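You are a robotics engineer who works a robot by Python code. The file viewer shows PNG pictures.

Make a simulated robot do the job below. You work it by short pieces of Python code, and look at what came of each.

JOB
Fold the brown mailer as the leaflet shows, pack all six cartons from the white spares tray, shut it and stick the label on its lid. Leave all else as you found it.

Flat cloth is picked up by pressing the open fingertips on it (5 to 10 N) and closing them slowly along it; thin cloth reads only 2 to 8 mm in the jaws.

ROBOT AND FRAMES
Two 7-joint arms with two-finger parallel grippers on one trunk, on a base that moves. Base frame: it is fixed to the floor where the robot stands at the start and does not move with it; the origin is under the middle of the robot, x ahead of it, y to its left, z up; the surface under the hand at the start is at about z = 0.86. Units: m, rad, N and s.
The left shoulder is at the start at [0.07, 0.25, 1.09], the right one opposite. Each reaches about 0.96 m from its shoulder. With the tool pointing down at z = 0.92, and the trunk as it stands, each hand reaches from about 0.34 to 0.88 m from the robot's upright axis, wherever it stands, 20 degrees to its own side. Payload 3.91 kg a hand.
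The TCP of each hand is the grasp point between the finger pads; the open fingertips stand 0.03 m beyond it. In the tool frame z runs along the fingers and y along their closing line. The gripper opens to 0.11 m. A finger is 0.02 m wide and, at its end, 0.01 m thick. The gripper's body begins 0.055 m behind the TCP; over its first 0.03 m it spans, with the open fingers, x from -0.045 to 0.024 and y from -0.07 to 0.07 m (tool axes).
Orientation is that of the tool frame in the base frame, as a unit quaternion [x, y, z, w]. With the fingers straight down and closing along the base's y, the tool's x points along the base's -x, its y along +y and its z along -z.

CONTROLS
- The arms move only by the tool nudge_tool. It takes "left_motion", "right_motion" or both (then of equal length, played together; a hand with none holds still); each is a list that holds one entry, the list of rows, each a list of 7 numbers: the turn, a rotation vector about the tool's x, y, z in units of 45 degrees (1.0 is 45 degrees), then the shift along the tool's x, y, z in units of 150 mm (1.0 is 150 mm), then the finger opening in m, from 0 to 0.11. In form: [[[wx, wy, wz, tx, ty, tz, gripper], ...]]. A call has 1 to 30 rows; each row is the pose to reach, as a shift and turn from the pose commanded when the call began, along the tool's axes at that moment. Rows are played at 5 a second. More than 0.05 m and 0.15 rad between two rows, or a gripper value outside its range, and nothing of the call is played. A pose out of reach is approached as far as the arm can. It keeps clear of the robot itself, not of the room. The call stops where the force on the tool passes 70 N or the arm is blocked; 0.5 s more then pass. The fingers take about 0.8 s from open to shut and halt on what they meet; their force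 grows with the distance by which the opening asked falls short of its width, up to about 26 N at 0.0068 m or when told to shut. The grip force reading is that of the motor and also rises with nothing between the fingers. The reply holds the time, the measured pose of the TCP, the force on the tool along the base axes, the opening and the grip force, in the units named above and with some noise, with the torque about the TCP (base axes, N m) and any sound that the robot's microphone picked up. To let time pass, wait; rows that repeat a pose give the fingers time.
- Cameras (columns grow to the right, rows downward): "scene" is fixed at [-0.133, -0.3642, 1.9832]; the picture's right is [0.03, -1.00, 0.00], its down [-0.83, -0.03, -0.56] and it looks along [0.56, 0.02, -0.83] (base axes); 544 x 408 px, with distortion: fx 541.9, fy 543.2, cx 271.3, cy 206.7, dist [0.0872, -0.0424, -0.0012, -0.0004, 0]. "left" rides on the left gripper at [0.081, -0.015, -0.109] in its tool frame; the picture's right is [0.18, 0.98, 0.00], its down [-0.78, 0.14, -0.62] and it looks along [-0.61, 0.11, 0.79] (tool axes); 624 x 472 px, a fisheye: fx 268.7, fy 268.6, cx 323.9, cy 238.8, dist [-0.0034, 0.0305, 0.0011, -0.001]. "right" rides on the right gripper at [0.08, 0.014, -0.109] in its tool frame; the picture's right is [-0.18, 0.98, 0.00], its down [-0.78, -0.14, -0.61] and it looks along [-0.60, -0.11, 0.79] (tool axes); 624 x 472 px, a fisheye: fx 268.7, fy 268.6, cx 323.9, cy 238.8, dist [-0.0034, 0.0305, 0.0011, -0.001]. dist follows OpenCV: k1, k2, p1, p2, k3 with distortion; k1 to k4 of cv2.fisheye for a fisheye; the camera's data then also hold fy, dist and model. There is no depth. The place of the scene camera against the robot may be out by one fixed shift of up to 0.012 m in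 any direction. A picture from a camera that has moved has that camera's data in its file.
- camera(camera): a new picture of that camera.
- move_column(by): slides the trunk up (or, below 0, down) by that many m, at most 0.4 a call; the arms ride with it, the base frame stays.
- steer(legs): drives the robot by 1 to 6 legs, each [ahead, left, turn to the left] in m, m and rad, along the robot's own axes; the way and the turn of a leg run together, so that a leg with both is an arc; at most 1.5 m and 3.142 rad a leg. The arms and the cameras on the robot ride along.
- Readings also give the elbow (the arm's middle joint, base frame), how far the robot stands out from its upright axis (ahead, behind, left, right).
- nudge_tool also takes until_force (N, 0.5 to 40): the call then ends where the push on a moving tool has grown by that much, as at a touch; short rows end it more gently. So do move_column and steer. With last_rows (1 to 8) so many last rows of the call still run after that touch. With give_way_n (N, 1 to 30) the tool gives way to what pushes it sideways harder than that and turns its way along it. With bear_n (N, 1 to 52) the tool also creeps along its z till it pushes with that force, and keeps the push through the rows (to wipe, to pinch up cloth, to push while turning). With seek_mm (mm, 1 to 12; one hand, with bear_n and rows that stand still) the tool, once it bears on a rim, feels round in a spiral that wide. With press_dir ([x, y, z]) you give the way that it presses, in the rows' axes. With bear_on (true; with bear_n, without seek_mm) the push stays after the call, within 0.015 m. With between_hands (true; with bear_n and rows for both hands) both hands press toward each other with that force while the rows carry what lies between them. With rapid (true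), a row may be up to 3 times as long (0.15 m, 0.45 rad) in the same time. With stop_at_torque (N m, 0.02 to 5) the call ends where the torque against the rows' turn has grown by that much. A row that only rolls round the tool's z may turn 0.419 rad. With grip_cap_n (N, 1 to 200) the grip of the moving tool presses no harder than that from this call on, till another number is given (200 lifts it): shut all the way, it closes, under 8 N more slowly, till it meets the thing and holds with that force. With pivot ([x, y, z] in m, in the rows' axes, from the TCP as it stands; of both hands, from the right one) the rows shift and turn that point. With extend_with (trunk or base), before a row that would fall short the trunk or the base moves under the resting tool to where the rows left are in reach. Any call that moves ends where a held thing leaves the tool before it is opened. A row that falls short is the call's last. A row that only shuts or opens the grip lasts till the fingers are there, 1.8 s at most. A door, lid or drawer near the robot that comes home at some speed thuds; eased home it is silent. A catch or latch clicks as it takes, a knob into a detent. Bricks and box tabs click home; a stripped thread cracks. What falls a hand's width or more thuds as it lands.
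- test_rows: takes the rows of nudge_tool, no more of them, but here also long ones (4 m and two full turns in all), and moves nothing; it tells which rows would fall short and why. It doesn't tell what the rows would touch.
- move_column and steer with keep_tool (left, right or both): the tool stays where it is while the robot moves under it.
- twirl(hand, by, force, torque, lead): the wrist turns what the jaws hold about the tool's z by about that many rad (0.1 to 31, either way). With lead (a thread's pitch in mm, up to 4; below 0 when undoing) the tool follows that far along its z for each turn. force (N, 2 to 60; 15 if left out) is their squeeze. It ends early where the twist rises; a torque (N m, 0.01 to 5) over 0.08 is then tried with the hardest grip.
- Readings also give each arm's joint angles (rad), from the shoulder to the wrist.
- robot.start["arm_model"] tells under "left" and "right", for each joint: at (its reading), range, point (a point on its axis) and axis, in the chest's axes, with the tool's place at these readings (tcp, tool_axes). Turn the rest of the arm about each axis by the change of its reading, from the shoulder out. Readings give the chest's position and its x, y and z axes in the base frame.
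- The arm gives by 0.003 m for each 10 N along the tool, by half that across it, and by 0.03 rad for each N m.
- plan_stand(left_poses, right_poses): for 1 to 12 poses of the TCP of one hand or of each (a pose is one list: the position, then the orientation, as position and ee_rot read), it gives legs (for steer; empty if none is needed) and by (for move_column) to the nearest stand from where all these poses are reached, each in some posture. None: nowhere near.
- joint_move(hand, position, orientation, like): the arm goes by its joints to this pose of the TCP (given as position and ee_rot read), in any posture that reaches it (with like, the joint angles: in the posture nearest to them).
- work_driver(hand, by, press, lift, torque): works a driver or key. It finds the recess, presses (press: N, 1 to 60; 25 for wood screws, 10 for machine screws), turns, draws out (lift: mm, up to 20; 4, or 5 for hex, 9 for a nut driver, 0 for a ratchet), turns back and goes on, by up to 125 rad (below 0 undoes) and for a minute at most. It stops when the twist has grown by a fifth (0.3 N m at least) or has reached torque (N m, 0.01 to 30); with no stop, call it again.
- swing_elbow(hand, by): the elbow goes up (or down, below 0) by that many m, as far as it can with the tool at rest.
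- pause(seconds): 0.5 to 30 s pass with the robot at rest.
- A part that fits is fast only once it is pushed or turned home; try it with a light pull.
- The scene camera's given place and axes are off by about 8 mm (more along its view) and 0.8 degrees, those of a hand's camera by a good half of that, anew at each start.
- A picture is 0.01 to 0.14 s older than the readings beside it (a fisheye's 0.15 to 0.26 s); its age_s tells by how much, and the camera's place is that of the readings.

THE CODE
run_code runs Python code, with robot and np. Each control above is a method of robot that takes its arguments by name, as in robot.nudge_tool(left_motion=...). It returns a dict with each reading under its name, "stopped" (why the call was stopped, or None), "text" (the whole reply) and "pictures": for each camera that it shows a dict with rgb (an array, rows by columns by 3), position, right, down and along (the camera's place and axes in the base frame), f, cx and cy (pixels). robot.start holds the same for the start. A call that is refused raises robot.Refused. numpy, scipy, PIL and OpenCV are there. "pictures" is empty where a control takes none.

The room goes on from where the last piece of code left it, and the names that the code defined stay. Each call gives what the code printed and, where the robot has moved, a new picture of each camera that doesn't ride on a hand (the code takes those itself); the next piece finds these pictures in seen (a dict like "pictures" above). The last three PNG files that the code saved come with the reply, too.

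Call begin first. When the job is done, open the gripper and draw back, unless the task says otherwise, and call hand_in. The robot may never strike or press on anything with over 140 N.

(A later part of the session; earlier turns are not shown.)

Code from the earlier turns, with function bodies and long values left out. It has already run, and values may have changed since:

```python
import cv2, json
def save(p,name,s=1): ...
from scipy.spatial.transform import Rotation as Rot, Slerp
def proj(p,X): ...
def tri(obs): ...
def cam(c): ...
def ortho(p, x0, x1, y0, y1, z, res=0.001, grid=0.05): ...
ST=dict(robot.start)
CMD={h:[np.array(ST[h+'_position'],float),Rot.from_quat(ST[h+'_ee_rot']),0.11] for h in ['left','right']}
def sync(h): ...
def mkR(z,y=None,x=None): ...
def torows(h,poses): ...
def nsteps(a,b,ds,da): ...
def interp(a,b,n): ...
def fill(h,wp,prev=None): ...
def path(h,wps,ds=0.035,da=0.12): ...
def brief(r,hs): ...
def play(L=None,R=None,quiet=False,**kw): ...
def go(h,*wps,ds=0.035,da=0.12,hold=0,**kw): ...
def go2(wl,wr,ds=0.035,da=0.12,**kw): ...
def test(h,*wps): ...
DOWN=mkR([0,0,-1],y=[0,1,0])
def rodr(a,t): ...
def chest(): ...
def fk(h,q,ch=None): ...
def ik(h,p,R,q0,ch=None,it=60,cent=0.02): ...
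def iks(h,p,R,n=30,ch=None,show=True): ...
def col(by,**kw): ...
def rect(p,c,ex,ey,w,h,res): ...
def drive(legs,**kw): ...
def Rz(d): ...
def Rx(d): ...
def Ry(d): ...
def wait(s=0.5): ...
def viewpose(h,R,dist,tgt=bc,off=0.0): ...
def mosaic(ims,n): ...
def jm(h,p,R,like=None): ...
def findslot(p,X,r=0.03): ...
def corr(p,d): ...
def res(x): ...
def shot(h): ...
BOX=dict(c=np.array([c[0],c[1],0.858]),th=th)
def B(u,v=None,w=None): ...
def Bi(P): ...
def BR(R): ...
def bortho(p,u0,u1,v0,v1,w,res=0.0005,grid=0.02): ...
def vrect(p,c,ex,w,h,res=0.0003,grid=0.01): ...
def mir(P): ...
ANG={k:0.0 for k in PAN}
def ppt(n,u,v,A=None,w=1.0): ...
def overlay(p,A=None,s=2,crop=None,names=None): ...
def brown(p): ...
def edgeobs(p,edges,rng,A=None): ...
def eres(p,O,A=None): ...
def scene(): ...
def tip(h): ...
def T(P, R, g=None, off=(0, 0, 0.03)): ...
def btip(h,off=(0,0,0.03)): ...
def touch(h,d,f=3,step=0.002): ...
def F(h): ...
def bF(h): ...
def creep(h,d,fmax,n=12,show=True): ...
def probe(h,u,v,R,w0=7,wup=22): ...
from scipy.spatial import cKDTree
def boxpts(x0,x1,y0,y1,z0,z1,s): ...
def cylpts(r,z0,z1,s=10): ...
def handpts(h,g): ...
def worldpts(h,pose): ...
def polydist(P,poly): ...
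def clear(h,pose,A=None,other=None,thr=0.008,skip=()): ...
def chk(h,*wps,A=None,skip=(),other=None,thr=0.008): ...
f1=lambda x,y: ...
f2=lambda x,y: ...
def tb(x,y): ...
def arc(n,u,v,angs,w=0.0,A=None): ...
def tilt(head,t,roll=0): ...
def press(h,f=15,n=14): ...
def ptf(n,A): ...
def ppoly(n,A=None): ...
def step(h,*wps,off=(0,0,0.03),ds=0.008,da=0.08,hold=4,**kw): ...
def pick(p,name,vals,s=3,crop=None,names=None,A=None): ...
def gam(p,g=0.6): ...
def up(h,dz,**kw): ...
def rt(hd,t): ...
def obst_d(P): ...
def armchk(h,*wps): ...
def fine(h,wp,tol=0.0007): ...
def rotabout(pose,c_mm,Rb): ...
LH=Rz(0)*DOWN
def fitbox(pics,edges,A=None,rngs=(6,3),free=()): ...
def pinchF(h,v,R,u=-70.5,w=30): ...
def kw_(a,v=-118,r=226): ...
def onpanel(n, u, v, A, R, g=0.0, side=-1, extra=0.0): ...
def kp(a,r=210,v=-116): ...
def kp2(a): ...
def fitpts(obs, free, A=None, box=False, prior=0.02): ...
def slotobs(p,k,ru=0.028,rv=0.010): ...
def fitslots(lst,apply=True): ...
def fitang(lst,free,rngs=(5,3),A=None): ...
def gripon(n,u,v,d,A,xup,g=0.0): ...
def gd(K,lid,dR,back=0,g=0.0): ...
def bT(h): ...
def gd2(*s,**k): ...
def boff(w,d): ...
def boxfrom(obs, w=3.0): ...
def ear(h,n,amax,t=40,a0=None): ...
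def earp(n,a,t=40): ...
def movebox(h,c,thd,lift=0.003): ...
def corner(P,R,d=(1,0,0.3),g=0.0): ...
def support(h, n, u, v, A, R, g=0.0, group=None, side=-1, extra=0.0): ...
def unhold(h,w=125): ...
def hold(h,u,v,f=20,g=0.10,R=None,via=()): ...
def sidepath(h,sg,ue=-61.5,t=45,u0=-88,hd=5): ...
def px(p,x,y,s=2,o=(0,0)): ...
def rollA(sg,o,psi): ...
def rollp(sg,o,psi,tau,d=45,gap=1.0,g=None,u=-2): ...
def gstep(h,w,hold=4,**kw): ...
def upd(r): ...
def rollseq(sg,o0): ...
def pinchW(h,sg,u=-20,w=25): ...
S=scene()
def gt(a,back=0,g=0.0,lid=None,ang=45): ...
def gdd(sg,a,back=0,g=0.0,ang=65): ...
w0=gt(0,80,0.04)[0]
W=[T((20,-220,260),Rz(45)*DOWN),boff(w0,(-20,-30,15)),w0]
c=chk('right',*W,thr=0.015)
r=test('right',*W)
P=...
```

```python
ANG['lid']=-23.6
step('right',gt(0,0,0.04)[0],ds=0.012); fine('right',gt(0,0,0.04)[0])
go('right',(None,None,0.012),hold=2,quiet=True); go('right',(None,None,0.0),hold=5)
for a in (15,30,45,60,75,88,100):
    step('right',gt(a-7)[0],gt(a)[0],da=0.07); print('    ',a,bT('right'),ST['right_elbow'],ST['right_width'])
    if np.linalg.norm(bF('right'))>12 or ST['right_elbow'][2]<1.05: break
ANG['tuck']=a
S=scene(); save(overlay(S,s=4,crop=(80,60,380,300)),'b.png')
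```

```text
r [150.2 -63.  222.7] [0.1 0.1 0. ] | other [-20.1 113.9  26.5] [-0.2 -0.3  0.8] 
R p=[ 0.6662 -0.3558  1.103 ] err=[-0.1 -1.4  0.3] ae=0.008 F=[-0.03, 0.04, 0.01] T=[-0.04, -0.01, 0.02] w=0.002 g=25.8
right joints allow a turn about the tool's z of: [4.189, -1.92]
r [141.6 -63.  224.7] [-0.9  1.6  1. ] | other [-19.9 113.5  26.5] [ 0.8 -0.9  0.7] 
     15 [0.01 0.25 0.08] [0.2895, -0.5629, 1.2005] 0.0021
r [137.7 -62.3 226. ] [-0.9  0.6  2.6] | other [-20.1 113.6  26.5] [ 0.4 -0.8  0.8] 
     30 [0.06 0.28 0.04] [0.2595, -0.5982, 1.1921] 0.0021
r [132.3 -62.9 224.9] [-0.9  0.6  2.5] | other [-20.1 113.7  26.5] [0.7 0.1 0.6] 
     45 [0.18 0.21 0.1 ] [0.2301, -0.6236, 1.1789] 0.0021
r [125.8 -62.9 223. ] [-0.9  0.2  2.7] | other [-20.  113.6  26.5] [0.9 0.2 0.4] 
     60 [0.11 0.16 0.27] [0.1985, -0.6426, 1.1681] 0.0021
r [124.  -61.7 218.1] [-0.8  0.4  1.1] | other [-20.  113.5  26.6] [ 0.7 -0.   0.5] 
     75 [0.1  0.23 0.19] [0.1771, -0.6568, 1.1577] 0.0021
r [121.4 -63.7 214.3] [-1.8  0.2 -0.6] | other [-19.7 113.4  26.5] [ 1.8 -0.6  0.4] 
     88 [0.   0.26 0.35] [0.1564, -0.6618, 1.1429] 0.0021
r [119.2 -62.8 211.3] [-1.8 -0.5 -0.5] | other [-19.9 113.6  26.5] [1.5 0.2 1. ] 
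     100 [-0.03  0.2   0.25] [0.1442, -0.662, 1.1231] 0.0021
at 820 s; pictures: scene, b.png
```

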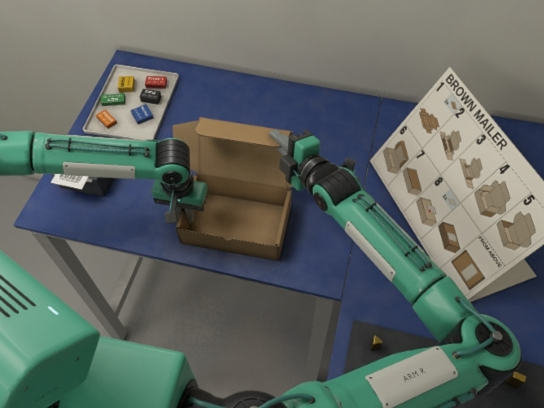

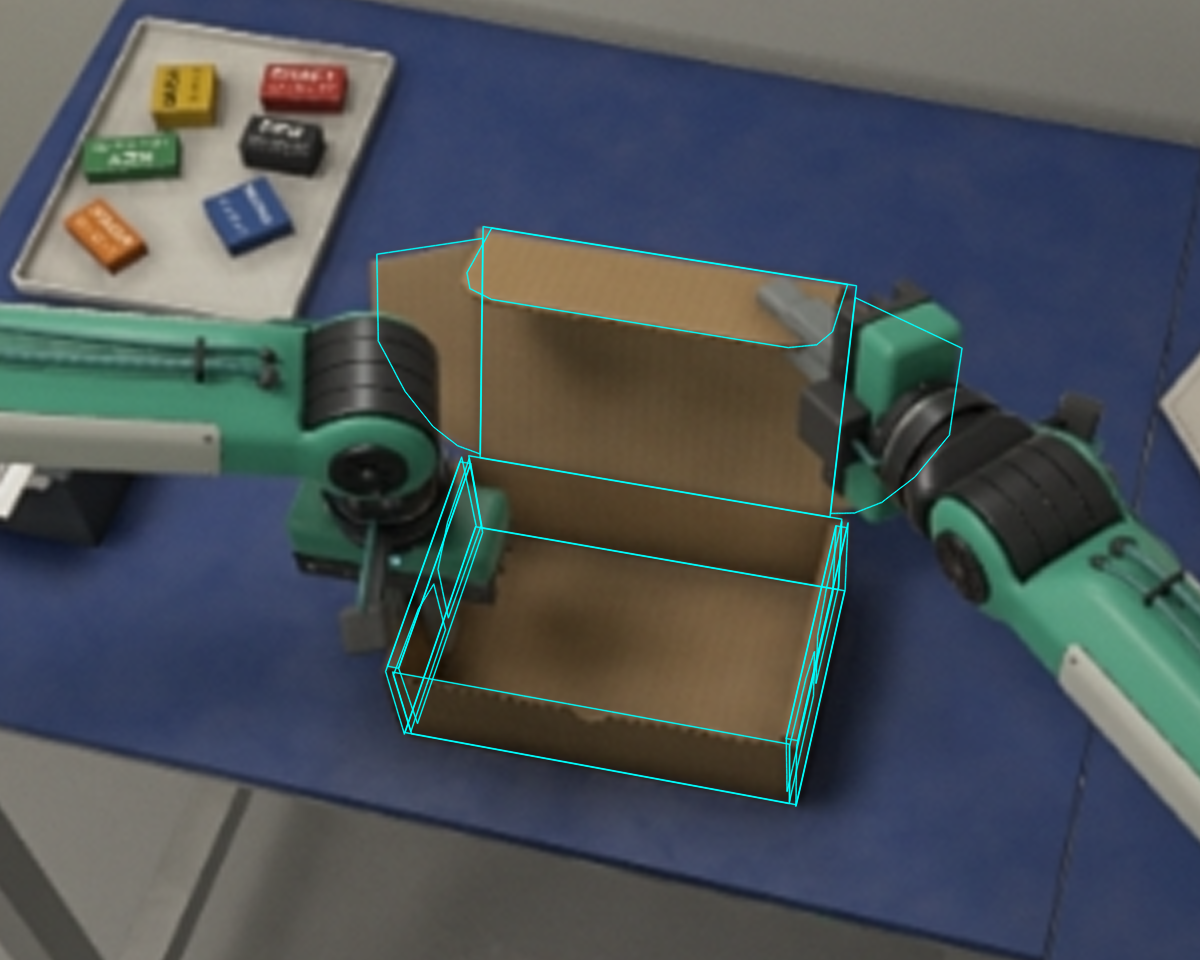

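```python
import inspect
for a in (90,80,70,65):
    step('right',gt(a)[0],ds=0.006,da=0.06); print(a,np.round(ST['right_torque'],3))
go('right',(None,None,0.04),hold=4)
ANG['tuck']=65
go('right',gt(65,85,0.04)[0],ds=0.015)
p=scene(); save(overlay(p,s=3,crop=(120,60,420,330)),'a.png',1)
q=shot('right'); save(overlay(q,s=1.5),'b.png',1)
q=shot('left'); save(overlay(q,s=1.5),'c.png',1)
```

```text
r [121.4 -62.4 214.3] [-1.5  0.5 -1.6] | other [-19.7 113.2  26.6] [ 1.3 -0.7  0.5] 
90 [0.04 0.23 0.25]
r [124.7 -63.1 216.1] [-0.6  0.3 -0.6] | other [-20.2 114.   26.5] [ 0.9 -0.6  0.9] 
80 [0.06 0.1  0.18]
r [125.3 -62.9 220.2] [-0.1  0.3 -0.2] | other [-20.3 113.8  26.7] [ 0.2 -0.3  0.4] 
70 [-0.06  0.03  0.02]
r [127.2 -63.  221. ] [-0.2  0.5 -0.6] | other [-20.1 113.7  26.7] [ 0.3 -0.6  0.5] 
65 [0.03 0.05 0.  ]
R p=[ 0.6227 -0.3476  1.0971] err=[-0.3 -0.8 -0.3] ae=0.010 F=[0.0, 0.13, -0.04] T=[-0.01, -0.02, 0.02] w=0.0403 g=0.0
right joints allow a turn about the tool's z of: [4.887, -1.745]
R p=[ 0.5728 -0.4003  1.1431] err=[-2.2 -1.  -0.8] ae=0.010 F=[-0.4, 0.1, -0.3] T=[-0.01, 0.01, -0.02] w=0.0403 g=0.0
right joints allow a turn about the tool's z of: [4.887, -1.745]
at 830 s; pictures: scene, a.png, b.png, c.png
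```

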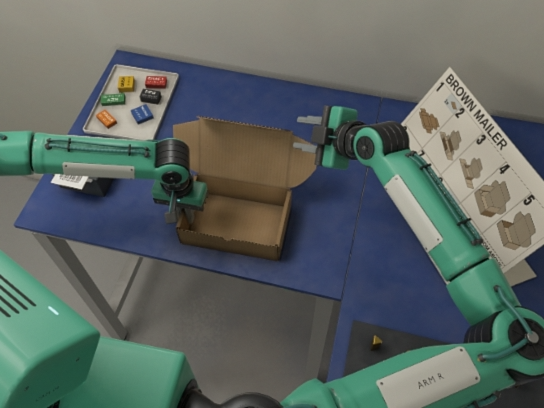

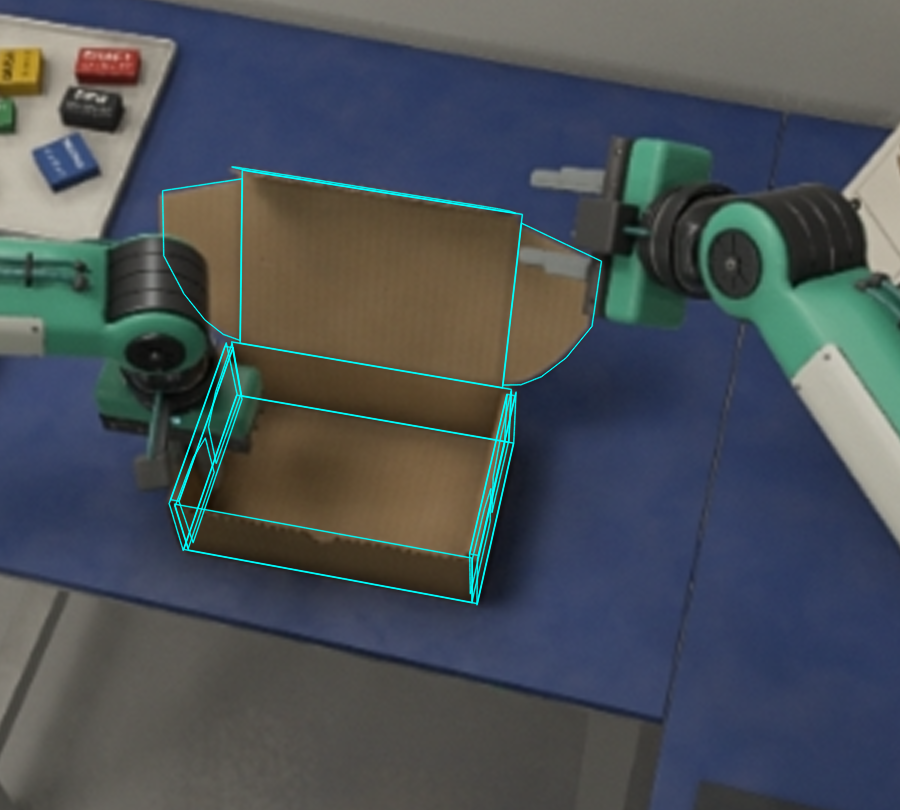

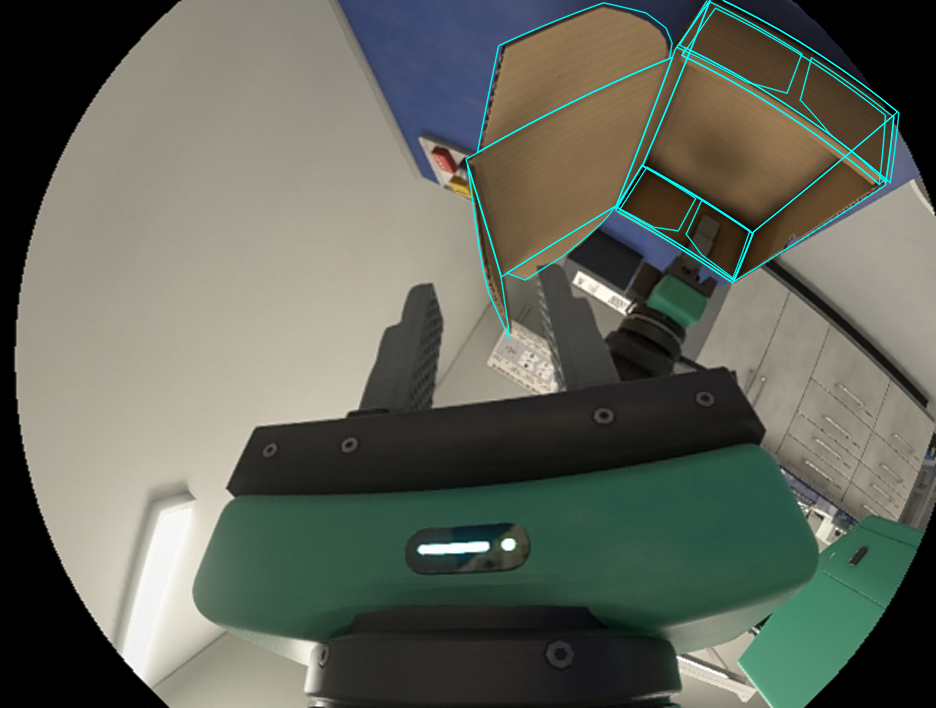

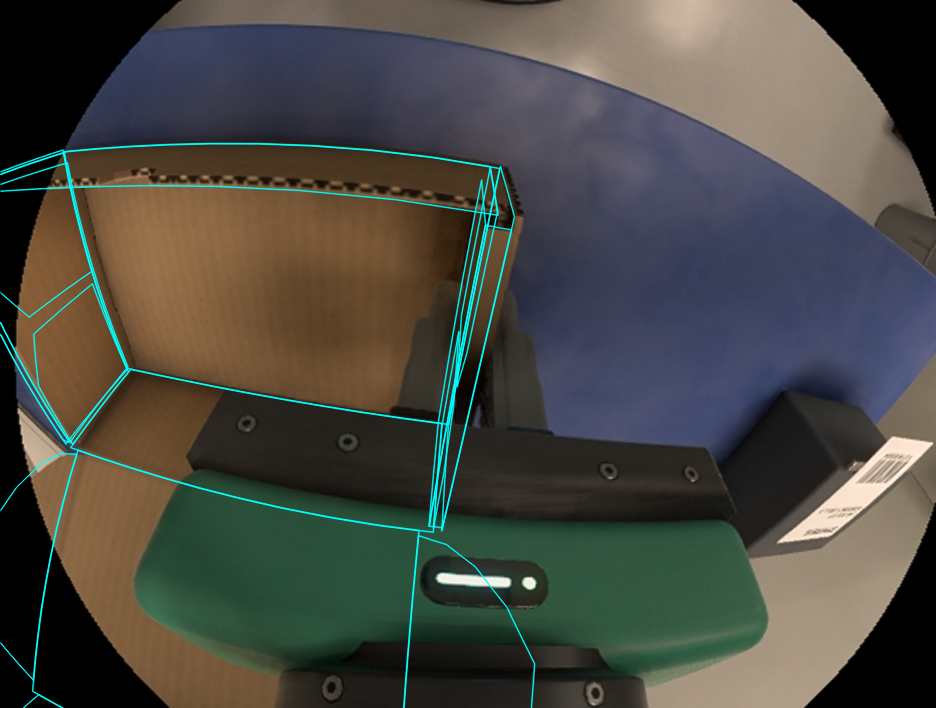

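```python
for ang in (65,75,85):
    print('ang',ang)
    for a in (0,30,60,80,95,112,120):
        w,A=gdd(-1,a,0,0.0,ang); print(a,clear('right',w,A,skip=('fing-dR','f1-dR','f2-dR')))
    w,A=gdd(-1,78,0,0.03,ang); print('open',clear('right',w,A))
    w,A=gdd(-1,78,70,0.03,ang); print('out',clear('right',w,A))
```

```text
ang 65
0 {'fp-dR': np.float64(-1.5), 'fm-dR': np.float64(-1.5)}
30 {'fp-dR': np.float64(-1.5), 'fm-dR': np.float64(-1.5)}
60 {'fp-dR': np.float64(-1.5), 'fm-dR': np.float64(-1.5)}
80 {'fp-dR': np.float64(-1.5), 'fm-dR': np.float64(-1.5)}
95 {'fp-dR': np.float64(-1.5), 'fm-dR': np.float64(-1.5)}
112 {'fp-lid': np.float64(7.5), 'fp-dR': np.float64(-1.5), 'fm-dR': np.float64(-1.5)}
120 {'fp-lid': np.float64(5.4), 'fp-dR': np.float64(-1.5), 'fm-dR': np.float64(-1.5), 'HANDS': np.float64(2.2)}
open {}
out {}
ang 75
0 {'fp-dR': np.float64(-1.5), 'fm-dR': np.float64(-1.5)}
30 {'fp-dR': np.float64(-1.5), 'fm-dR': np.float64(-1.5)}
60 {'fp-dR': np.float64(-1.5), 'fm-dR': np.float64(-1.5)}
80 {'fp-dR': np.float64(-1.5), 'fm-dR': np.float64(-1.5)}
95 {'fp-dR': np.float64(-1.5), 'fm-dR': np.float64(-1.5)}
112 {'fp-dR': np.float64(-1.5), 'fm-dR': np.float64(-1.5)}
120 {'fp-lid': np.float64(6.8), 'fp-dR': np.float64(-1.5), 'fm-dR': np.float64(-1.5), 'HANDS': np.float64(0.8)}
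open {}
out {}
ang 85
0 {'fp-dR': np.float64(-1.5), 'fm-dR': np.float64(-1.5)}
30 {'fp-dR': np.float64(-1.5), 'fm-dR': np.float64(-1.5)}
60 {'fp-dR': np.float64(-1.5), 'fm-dR': np.float64(-1.5)}
80 {'fp-dR': np.float64(-1.5), 'fm-dR': np.float64(-1.5)}
95 {'fp-dR': np.float64(-1.5), 'fm-dR': np.float64(-1.5)}
112 {'fp-dR': np.float64(-1.5), 'fm-dR': np.float64(-1.5)}
120 {'fp-dR': np.float64(-1.5), 'fm-dR': np.float64(-1.5), 'HANDS': np.float64(2.7)}
open {}
out {}
at 830 s; pictures: none, as the robot has not moved
```

```python
def gdd(sg,a,back=0,g=0.0,ang=65,v0=130,u0=222):
    n='dL' if sg>0 else 'dR'; s,c=np.sin(np.radians(ang)),np.cos(np.radians(ang)); A={**ANG,n:a}
    return gripon(n,u0+c*back,sg*(v0+s*back),(-c,-sg*s),A,(-s,sg*c),g),A
for lean in (0,25,40):
    Rl=Ry(-lean)*LH
    wl=T((-20,113.7,40),Rl,0.0)
    print('lean',lean,Rl.apply([0,0,1]).round(2),clear('left',wl))
    ql,e,JL=ik('left',wl[0],wl[1],ST['left_joint angles']); print(ql.round(2),e)
    for ang in (55,65):
        q=ST['right_joint angles']
        for a in (0,40,80,112,130):
            w,A=gdd(-1,a,0,0.0,ang); q,e,J=ik('right',w[0],w[1],q)
            pl=np.vstack([np.linspace(JL[i],JL[i+1],10) for i in range(2,len(JL)-1)]);pr=np.vstack([np.linspace(J[i],J[i+1],10) for i in range(2,len(J)-1)])
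            if a>=112 or lean==0: print(ang,a,clear('right',w,A,other=wl,skip=('fp-dR','fm-dR')),q.round(2),np.round(e,4),'armdist',cKDTree(pl).query(pr)[0].min().round(3))
```

```text
lean 0 [ 0.  0. -1.] {'fp-eFL': np.float64(-0.8), 'fp-oL': np.float64(-1.0), 'fp-sL': np.float64(-0.6), 'fp-iL': np.float64(1.7), 'fm-eFL': np.float64(-0.8), 'fm-oL': np.float64(1.8), 'fm-sL': np.float64(-0.6), 'fm-iL': np.float64(-1.1)}
[ 1.44  0.36 -1.71  1.6   1.44 -1.39  1.26] 1.2988351251358432e-05
55 0 {} [ 1.24  0.58 -1.18  0.85  2.25 -1.62 -1.11] 0.0001 armdist 0.415
55 40 {} [ 1.26  0.87 -1.28  1.52  1.83 -1.03 -0.21] 0.0 armdist 0.351
55 80 {} [ 1.43  0.8  -1.48  1.79  1.12 -1.19  0.92] 0.0 armdist 0.252
55 112 {'body-tuck': np.float64(7.0)} [ 1.53  0.55 -1.62  1.69  0.97 -1.61  1.46] 0.0 armdist 0.163
55 130 {'fp-lid': np.float64(6.1), 'body-tuck': np.float64(-1.3), 'HANDS': np.float64(4.3)} [ 1.61  0.38 -1.78  1.52  1.07 -1.76  1.69] 0.0 armdist 0.117
65 0 {} [ 1.14  0.61 -1.07  0.88  2.33 -1.56 -1.12] 0.0001 armdist 0.424
65 40 {} [ 1.14  0.93 -1.19  1.6   1.83 -0.85 -0.24] 0.0 armdist 0.358
65 80 {} [ 1.31  0.84 -1.4   1.89  0.87 -1.13  1.02] 0.0 armdist 0.251
65 112 {} [ 1.41  0.56 -1.53  1.78  0.71 -1.68  1.48] 0.0 armdist 0.148
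65 130 {'fp-lid': np.float64(7.2), 'HANDS': np.float64(1.1)} [ 1.52  0.38 -1.71  1.59  0.82 -1.85  1.7 ] 0.0001 armdist 0.087
lean 25 [ 0.42  0.   -0.91] {'fp-eFL': np.float64(-0.8), 'fp-oL': np.float64(-1.0), 'fp-sL': np.float64(-1.5), 'fp-iL': np.float64(1.7), 'fm-eFL': np.float64(-0.8), 'fm-oL': np.float64(1.8), 'fm-sL': np.float64(-1.5), 'fm-iL': np.float64(-1.1)}
[ 1.45  0.4  -1.8   1.87  0.92 -1.33  1.61] 2.766512356994058e-05
55 112 {'body-tuck': np.float64(7.0)} [ 1.53  0.55 -1.62  1.69  0.97 -1.61  1.46] 0.0 armdist 0.204
55 130 {'fp-lid': np.float64(6.1), 'body-tuck': np.float64(-1.3)} [ 1.61  0.38 -1.78  1.52  1.07 -1.76  1.69] 0.0 armdist 0.183
65 112 {} [ 1.41  0.56 -1.53  1.78  0.71 -1.68  1.48] 0.0 armdist 0.173
65 130 {'fp-lid': np.float64(7.2)} [ 1.52  0.38 -1.71  1.59  0.82 -1.85  1.7 ] 0.0001 armdist 0.146
lean 40 [ 0.64  0.   -0.77] {'fp-eFL': np.float64(-0.8), 'fp-oL': np.float64(-1.0), 'fp-sL': np.float64(-1.5), 'fp-iL': np.float64(1.7), 'fm-eFL': np.float64(-0.8), 'fm-oL': np.float64(1.8), 'fm-sL': np.float64(-1.5), 'fm-iL': np.float64(-1.1)}
[ 1.4   0.4  -1.86  1.97  0.57 -1.41  1.78] 6.280281519069194e-05
55 112 {'body-tuck': np.float64(7.0)} [ 1.53  0.55 -1.62  1.69  0.97 -1.61  1.46] 0.0 armdist 0.247
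55 130 {'fp-lid': np.float64(6.1), 'body-tuck': np.float64(-1.3)} [ 1.61  0.38 -1.78  1.52  1.07 -1.76  1.69] 0.0 armdist 0.232
65 112 {} [ 1.41  0.56 -1.53  1.78  0.71 -1.68  1.48] 0.0 armdist 0.213
65 130 {'fp-lid': np.float64(7.2)} [ 1.52  0.38 -1.71  1.59  0.82 -1.85  1.7 ] 0.0001 armdist 0.194
at 830 s; pictures: none, as the robot has not moved
```

```python
Rl=Ry(-40)*LH
sync('left'); go('left',(None,None,0.03),hold=3,quiet=True)
chk('left',T((-12,113.7,38),Rl,0.03))
go('left',T((-12,113.7,38),Rl,0.03),ds=0.015,da=0.08,quiet=True); fine('left',T((-12,113.7,38),Rl,0.03))
go('left',(None,None,0.018),hold=2,quiet=True); go('left',(None,None,0.0),hold=5)
sync('right')
w0=gdd(-1,0,75,0.05)[0]
mid=(CMD['right'][0]*0.5+w0[0]*0.5+[0,-0.03,0.02],None,0.05)
chk('right',w0); armchk('right',w0); test('right',w0)
```

```text
chk left {}
L p=[ 0.5135 -0.1255  0.9209] err=[-0.4  2.1 -0.1] ae=0.002 F=[-0.28, -0.03, -0.1] T=[-0.02, -0.01, 0.0] w=0.0091 g=26.3
left joints allow a turn about the tool's z of: [5.411, -2.618]
chk right {}
arm right {'leaf': 0.053} [ 1.15  0.57 -0.81  0.69  2.13 -1.79 -1.14]
every row is in reach
at 837 s; pictures: scene
```

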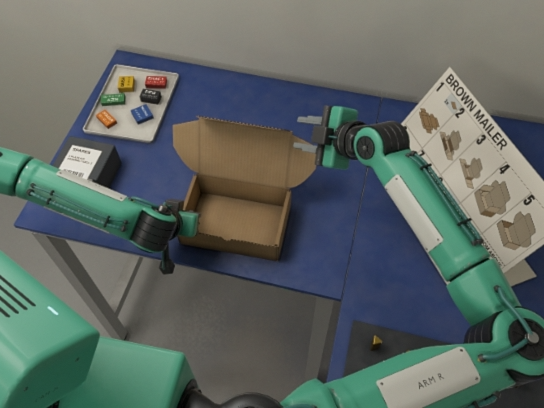

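```python
w0=gdd(-1,0,60,0.05)[0]
chk('right',w0); armchk('right',w0)
go('right',w0,ds=0.02,da=0.08); fine('right',w0)
print(ST['right_elbow'] if 'right_elbow' in ST else [k for k in ST])
q=shot('right'); save(overlay(q,s=1.5),'b.png',1)
p=scene(); save(overlay(p,s=3,crop=(120,60,480,330)),'a.png',1)
```

```text
chk right {'fm-dR': (5.2, 9)}
arm right {'leaf': 0.06} [ 1.13  0.57 -0.81  0.74  2.13 -1.76 -1.12]
R p=[ 0.6137 -0.4753  1.0353] err=[ 1.3 -0.1 -0.5] ae=0.002 F=[0.2, 0.3, -0.2] T=[0.0, 0.02, 0.01] w=0.0502 g=0.1
right joints allow a turn about the tool's z of: [4.363, -1.92]
[0.2437, -0.6019, 1.1454]
at 843 s; pictures: scene, b.png, a.png
```

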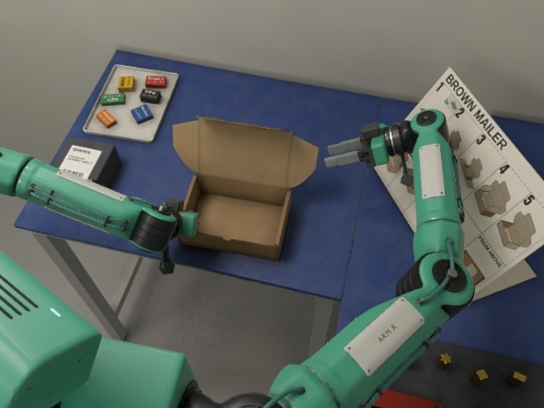

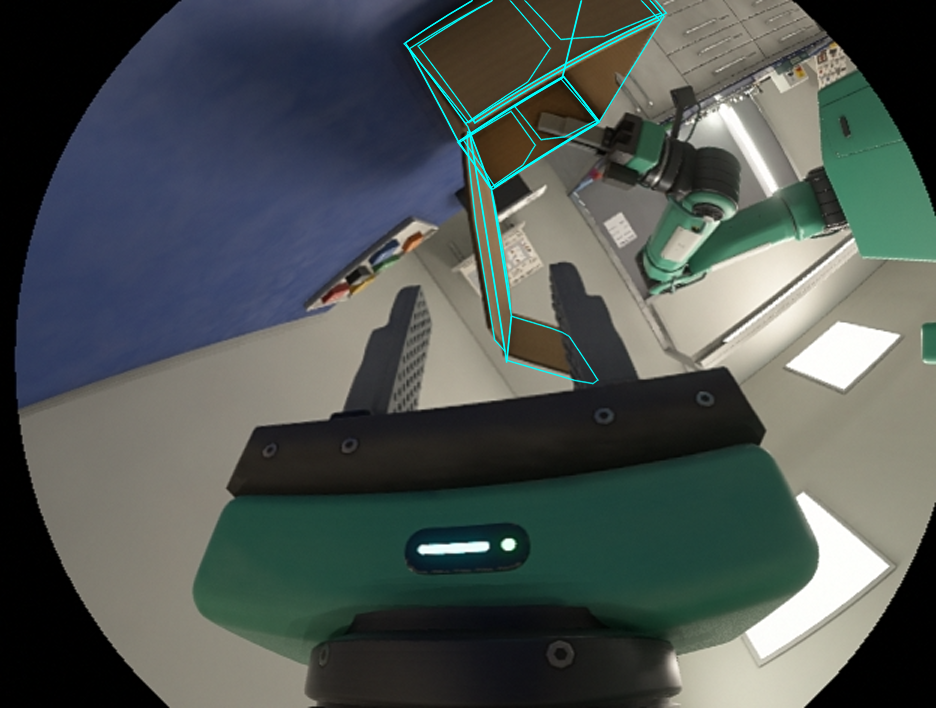

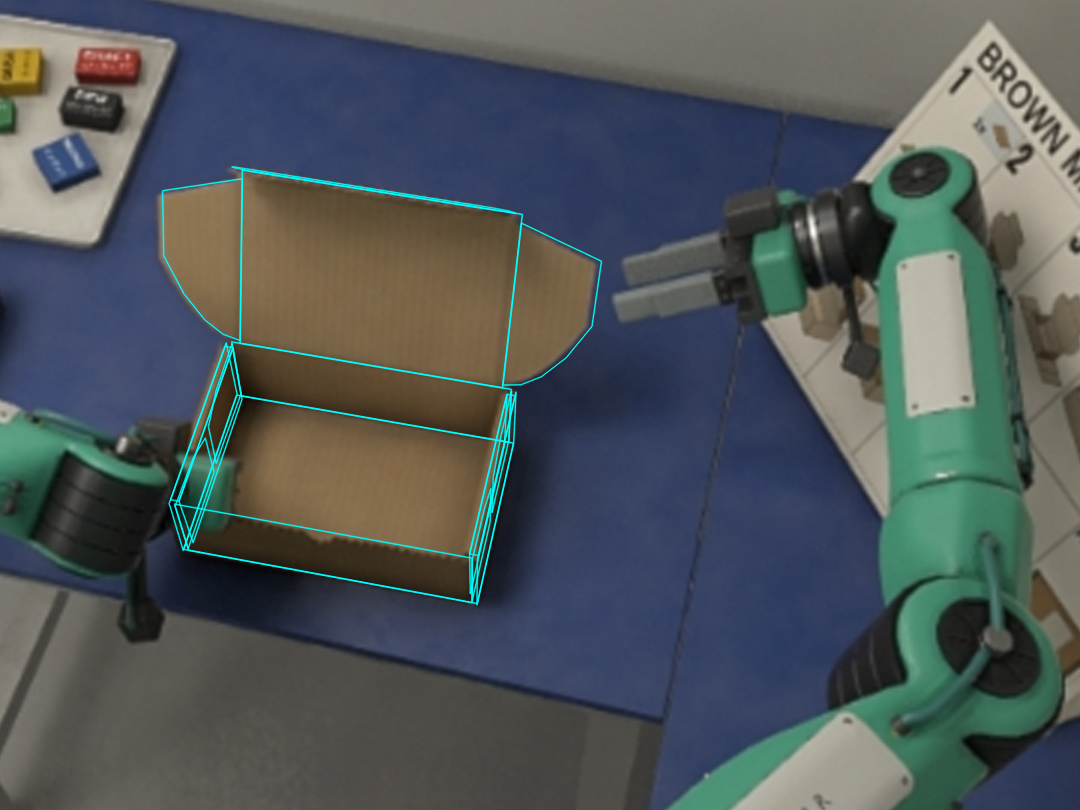

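```python
BOX['c']=BOX['c']+Rot.from_euler('z',BOX['th']).apply([0,0.002,0])
go('right',gdd(-1,0,0,0.05)[0],ds=0.015,quiet=True); fine('right',gdd(-1,0,0,0.05)[0])
go('right',(None,None,0.012),hold=2,quiet=True); go('right',(None,None,0.0),hold=5)
for a in (15,30,45,60):
    step('right',*[gdd(-1,b)[0] for b in (a-10,a-5,a)],da=0.1,hold=2); print(a,np.round(ST['right_torque'],2))
p=scene(); save(overlay(p,{**ANG,'dR':60},s=3,crop=(120,60,480,330)),'a.png',1)
```

```text
R p=[ 0.6104 -0.4175  1.0127] err=[-0.9 -0.3 -0.1] ae=0.004 F=[1.17, -1.41, 0.01] T=[-0.01, -0.1, -0.06] w=0.0019 g=25.7
right joints allow a turn about the tool's z of: [4.189, -1.92]
r [ 104.4 -129.9  145.2] [ 0.8 -0.5 -0.8] | other [-13.6 113.   37.5] [-1.3  0.2  0.6] 
15 [-0.05 -0.1   0.  ]
r [  99.  -127.1  147.4] [ 0.3  0.1 -0.3] | other [-13.6 113.3  37.4] [-0.4  0.2  1. ] 
30 [-0.05 -0.01  0.08]
r [  93.6 -123.9  149.6] [ 0.2  0.6 -1.3] | other [-13.6 113.   37.4] [ 0.3 -0.6  0.8] 
45 [ 0.01 -0.04  0.09]
r [  89.8 -120.1  150.8] [ 0.5  0.2 -0.1] | other [-13.8 113.1  37.5] [-0.1 -0.1  1.5] 
60 [ 0.13 -0.13  0.01]
at 853 s; pictures: scene, a.png
```

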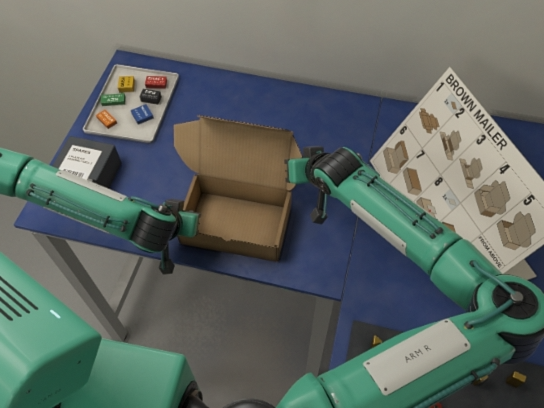

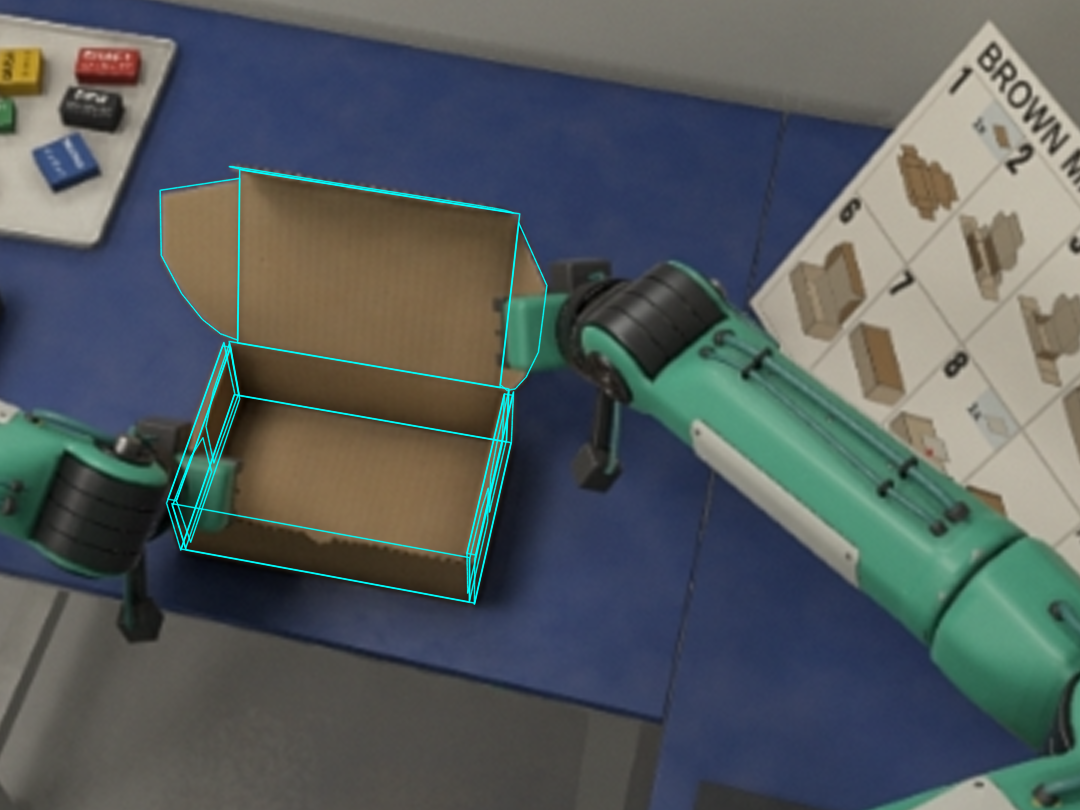

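```python
ok=True
for a in (75,90,105,120,130):
    r=step('right',*[gdd(-1,b)[0] for b in (a-10,a-5,a)],da=0.1,hold=2); print(a,np.round(ST['right_torque'],2),ST['right_elbow'])
    if r.get('bad') or np.linalg.norm(F('right'))>8: ok=False; break
p=scene(); save(overlay(p,{**ANG,'dR':a},s=3,crop=(120,60,480,330)),'a.png',1)
if ok:
    for a in (115,100,88):
        r=step('right',*[gdd(-1,b)[0] for b in (a+8,a+4,a)],da=0.1,hold=2); print(a,np.round(ST['right_torque'],2))
    go('right',(None,None,0.04),hold=4)
    ANG['dR']=88
    q=shot('right'); save(overlay(q,s=1.5),'b.png',1)
```

```text
r [  86.3 -112.2  153.2] [-0.4  1.7 -0.8] | other [-13.4 112.8  37.6] [ 0.1 -1.7  1.1] 
75 [0.1  0.   0.19] [0.1874, -0.6581, 1.2317]
r [  87.9 -105.1  153. ] [-0.5  1.6 -1.5] | other [-13.2 113.4  37.5] [ 0.4 -1.6  1.6] 
90 [0.04 0.06 0.18] [0.2294, -0.6297, 1.2351]
r [ 85.9 -99.  152.6] [-1.5  3.2 -1.1] | other [-13.2 112.8  37.7] [ 1.4 -3.3  1.1] 
105 [0.22 0.11 0.21] [0.269, -0.5908, 1.2416]
r [ 89.6 -93.5 150.5] [-2.1  4.5 -1.4] | other [-12.5 111.6  36.6] [ 2.2 -4.3  1.5] 
120 [0.24 0.15 0.17] [0.305, -0.5431, 1.2366]
r [ 91.4 -89.2 151.4] [-1.5  4.4 -2.1] | other [-12.5 111.6  36.9] [ 2.  -4.6  1.7] 
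130 [0.32 0.14 0.16] [0.3244, -0.5126, 1.2322]
r [ 89.7 -95.2 152.9] [-2.4  5.  -2. ] | other [-12.2 111.9  36.9] [ 2.7 -5.   1.2] 
115 [0.23 0.2  0.22]
r [  86.9 -101.9  153. ] [-1.4  3.2  0.8] | other [-12.7 114.2  37. ] [ 1.3 -3.4  0.8] 
100 [0.15 0.09 0.14]
r [  87.3 -105.8  151.8] [-1.8  3.4 -0. ] | other [-12.6 114.4  37. ] [ 1.4 -3.2  1.2] 
88 [0.1  0.17 0.18]
R p=[ 0.5742 -0.3617  1.0361] err=[-0.4 -0.5  1. ] ae=0.004 F=[-0.15, 0.37, 0.16] T=[-0.01, 0.03, -0.02] w=0.04 g=0.0
right joints allow a turn about the tool's z of: [2.967, -4.712]
at 865 s; pictures: scene, a.png, b.png
```

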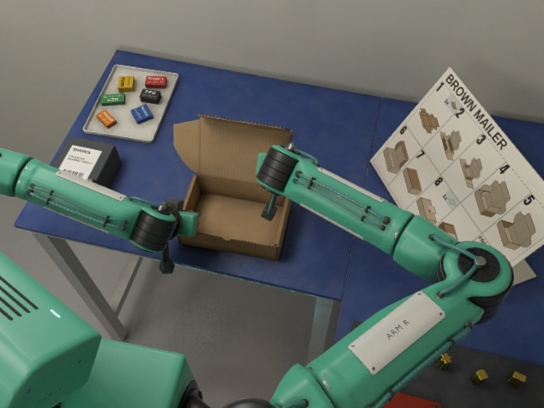

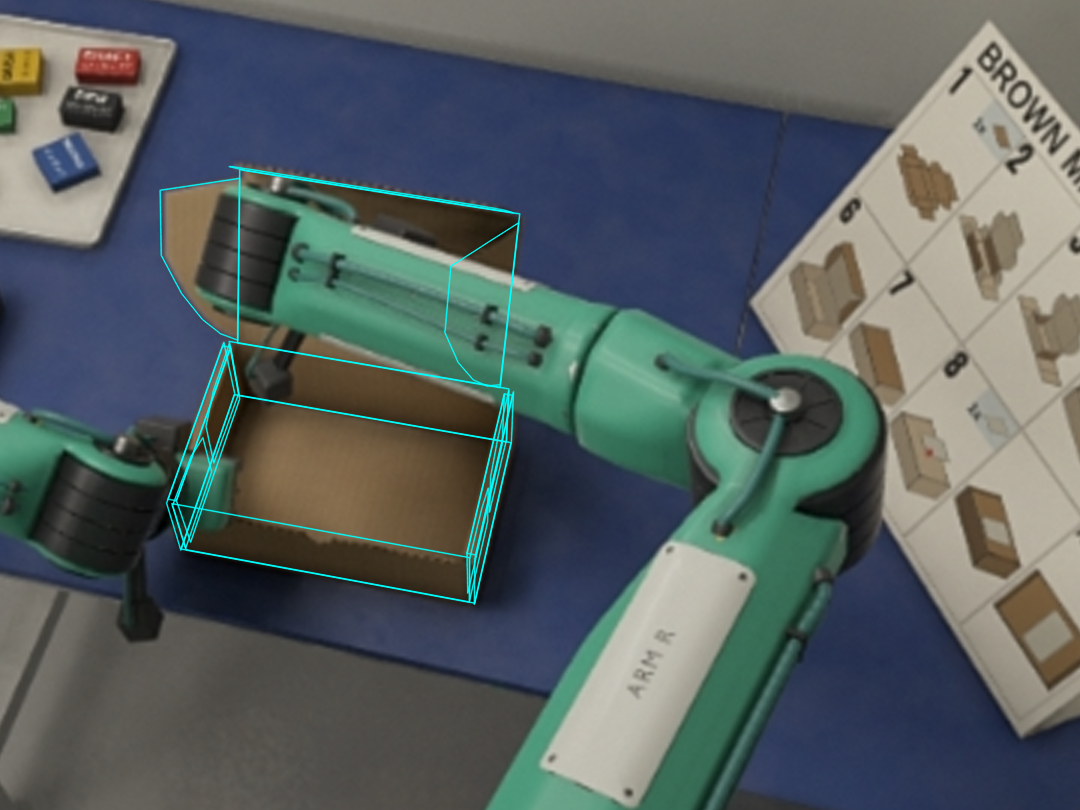

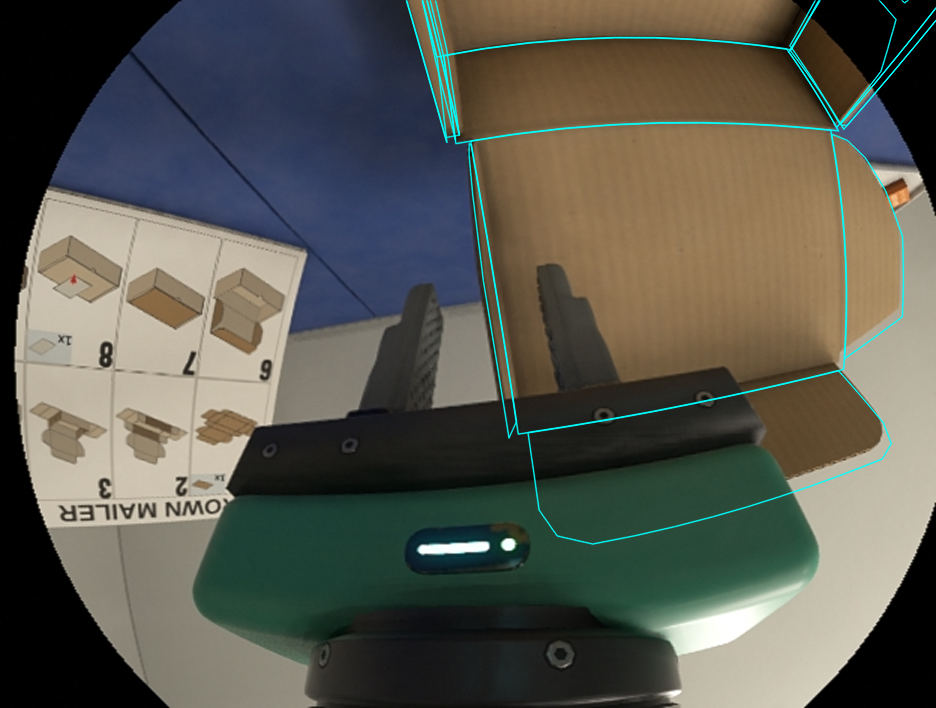

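```python
q0=shot('right')
go('right',gdd(-1,88,75,0.04)[0],ds=0.02,quiet=True); wait(0.5)
q=shot('right')
save(q,'b.png',2); 
a1=overlay(q,{**ANG,'dR':84,'lid':-25},s=3,crop=(200,60,480,330),names=['lid','dR','tuck','K','sR'])
save(np.hstack([a1,cv2.resize(q['rgb'],None,fx=3,fy=3,interpolation=cv2.INTER_CUBIC)[180:990,600:1440]]),'a.png',1)
```

```text
at 868 s; pictures: scene, b.png, a.png
```

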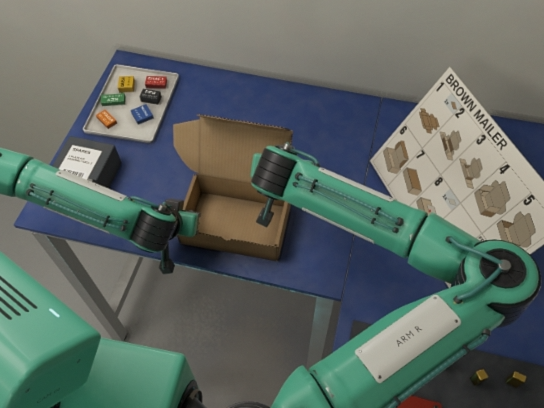

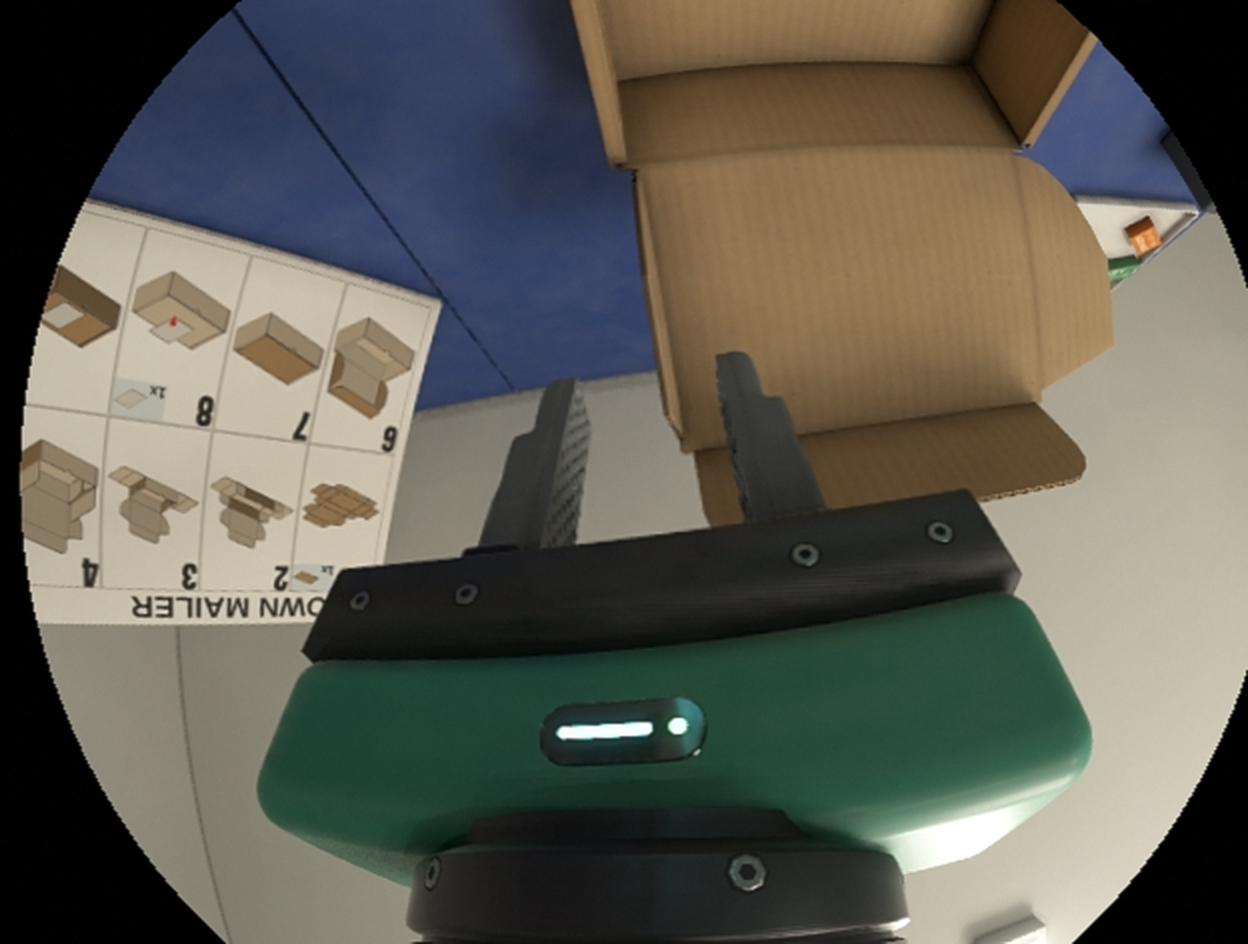

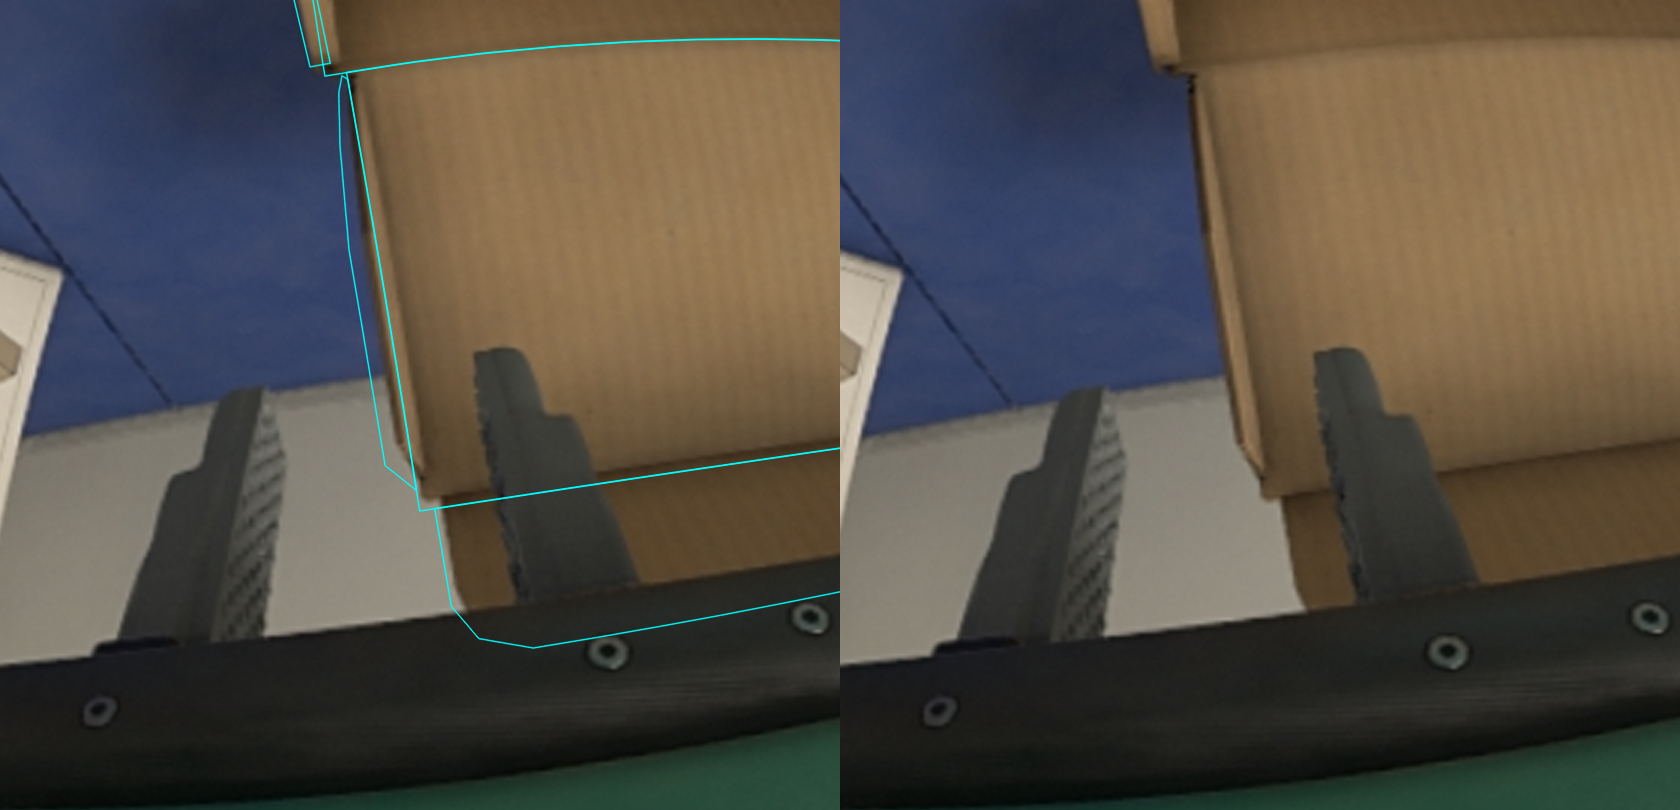

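```python
ANG['dR']=86; ANG['lid']=-26
Rl=Ry(-40)*LH
def wallp(sg,back=0,g=0.03,u=-12,w=38):
    d=Rl.apply([0,0,1]); return T(np.array([u,113.7*sg,w])-back*d,Rl,g)
sync('right'); W=[wallp(-1,130),wallp(-1,75),wallp(-1,0)]
chk('right',*W); test('right',*W)
go('right',*W[:2],quiet=True); fine('right',W[1])
q=shot('right'); save(overlay(q,s=1.5),'b.png',1)
```

```text
chk right {}
every row is in reach
at 872 s; pictures: scene, b.png
```

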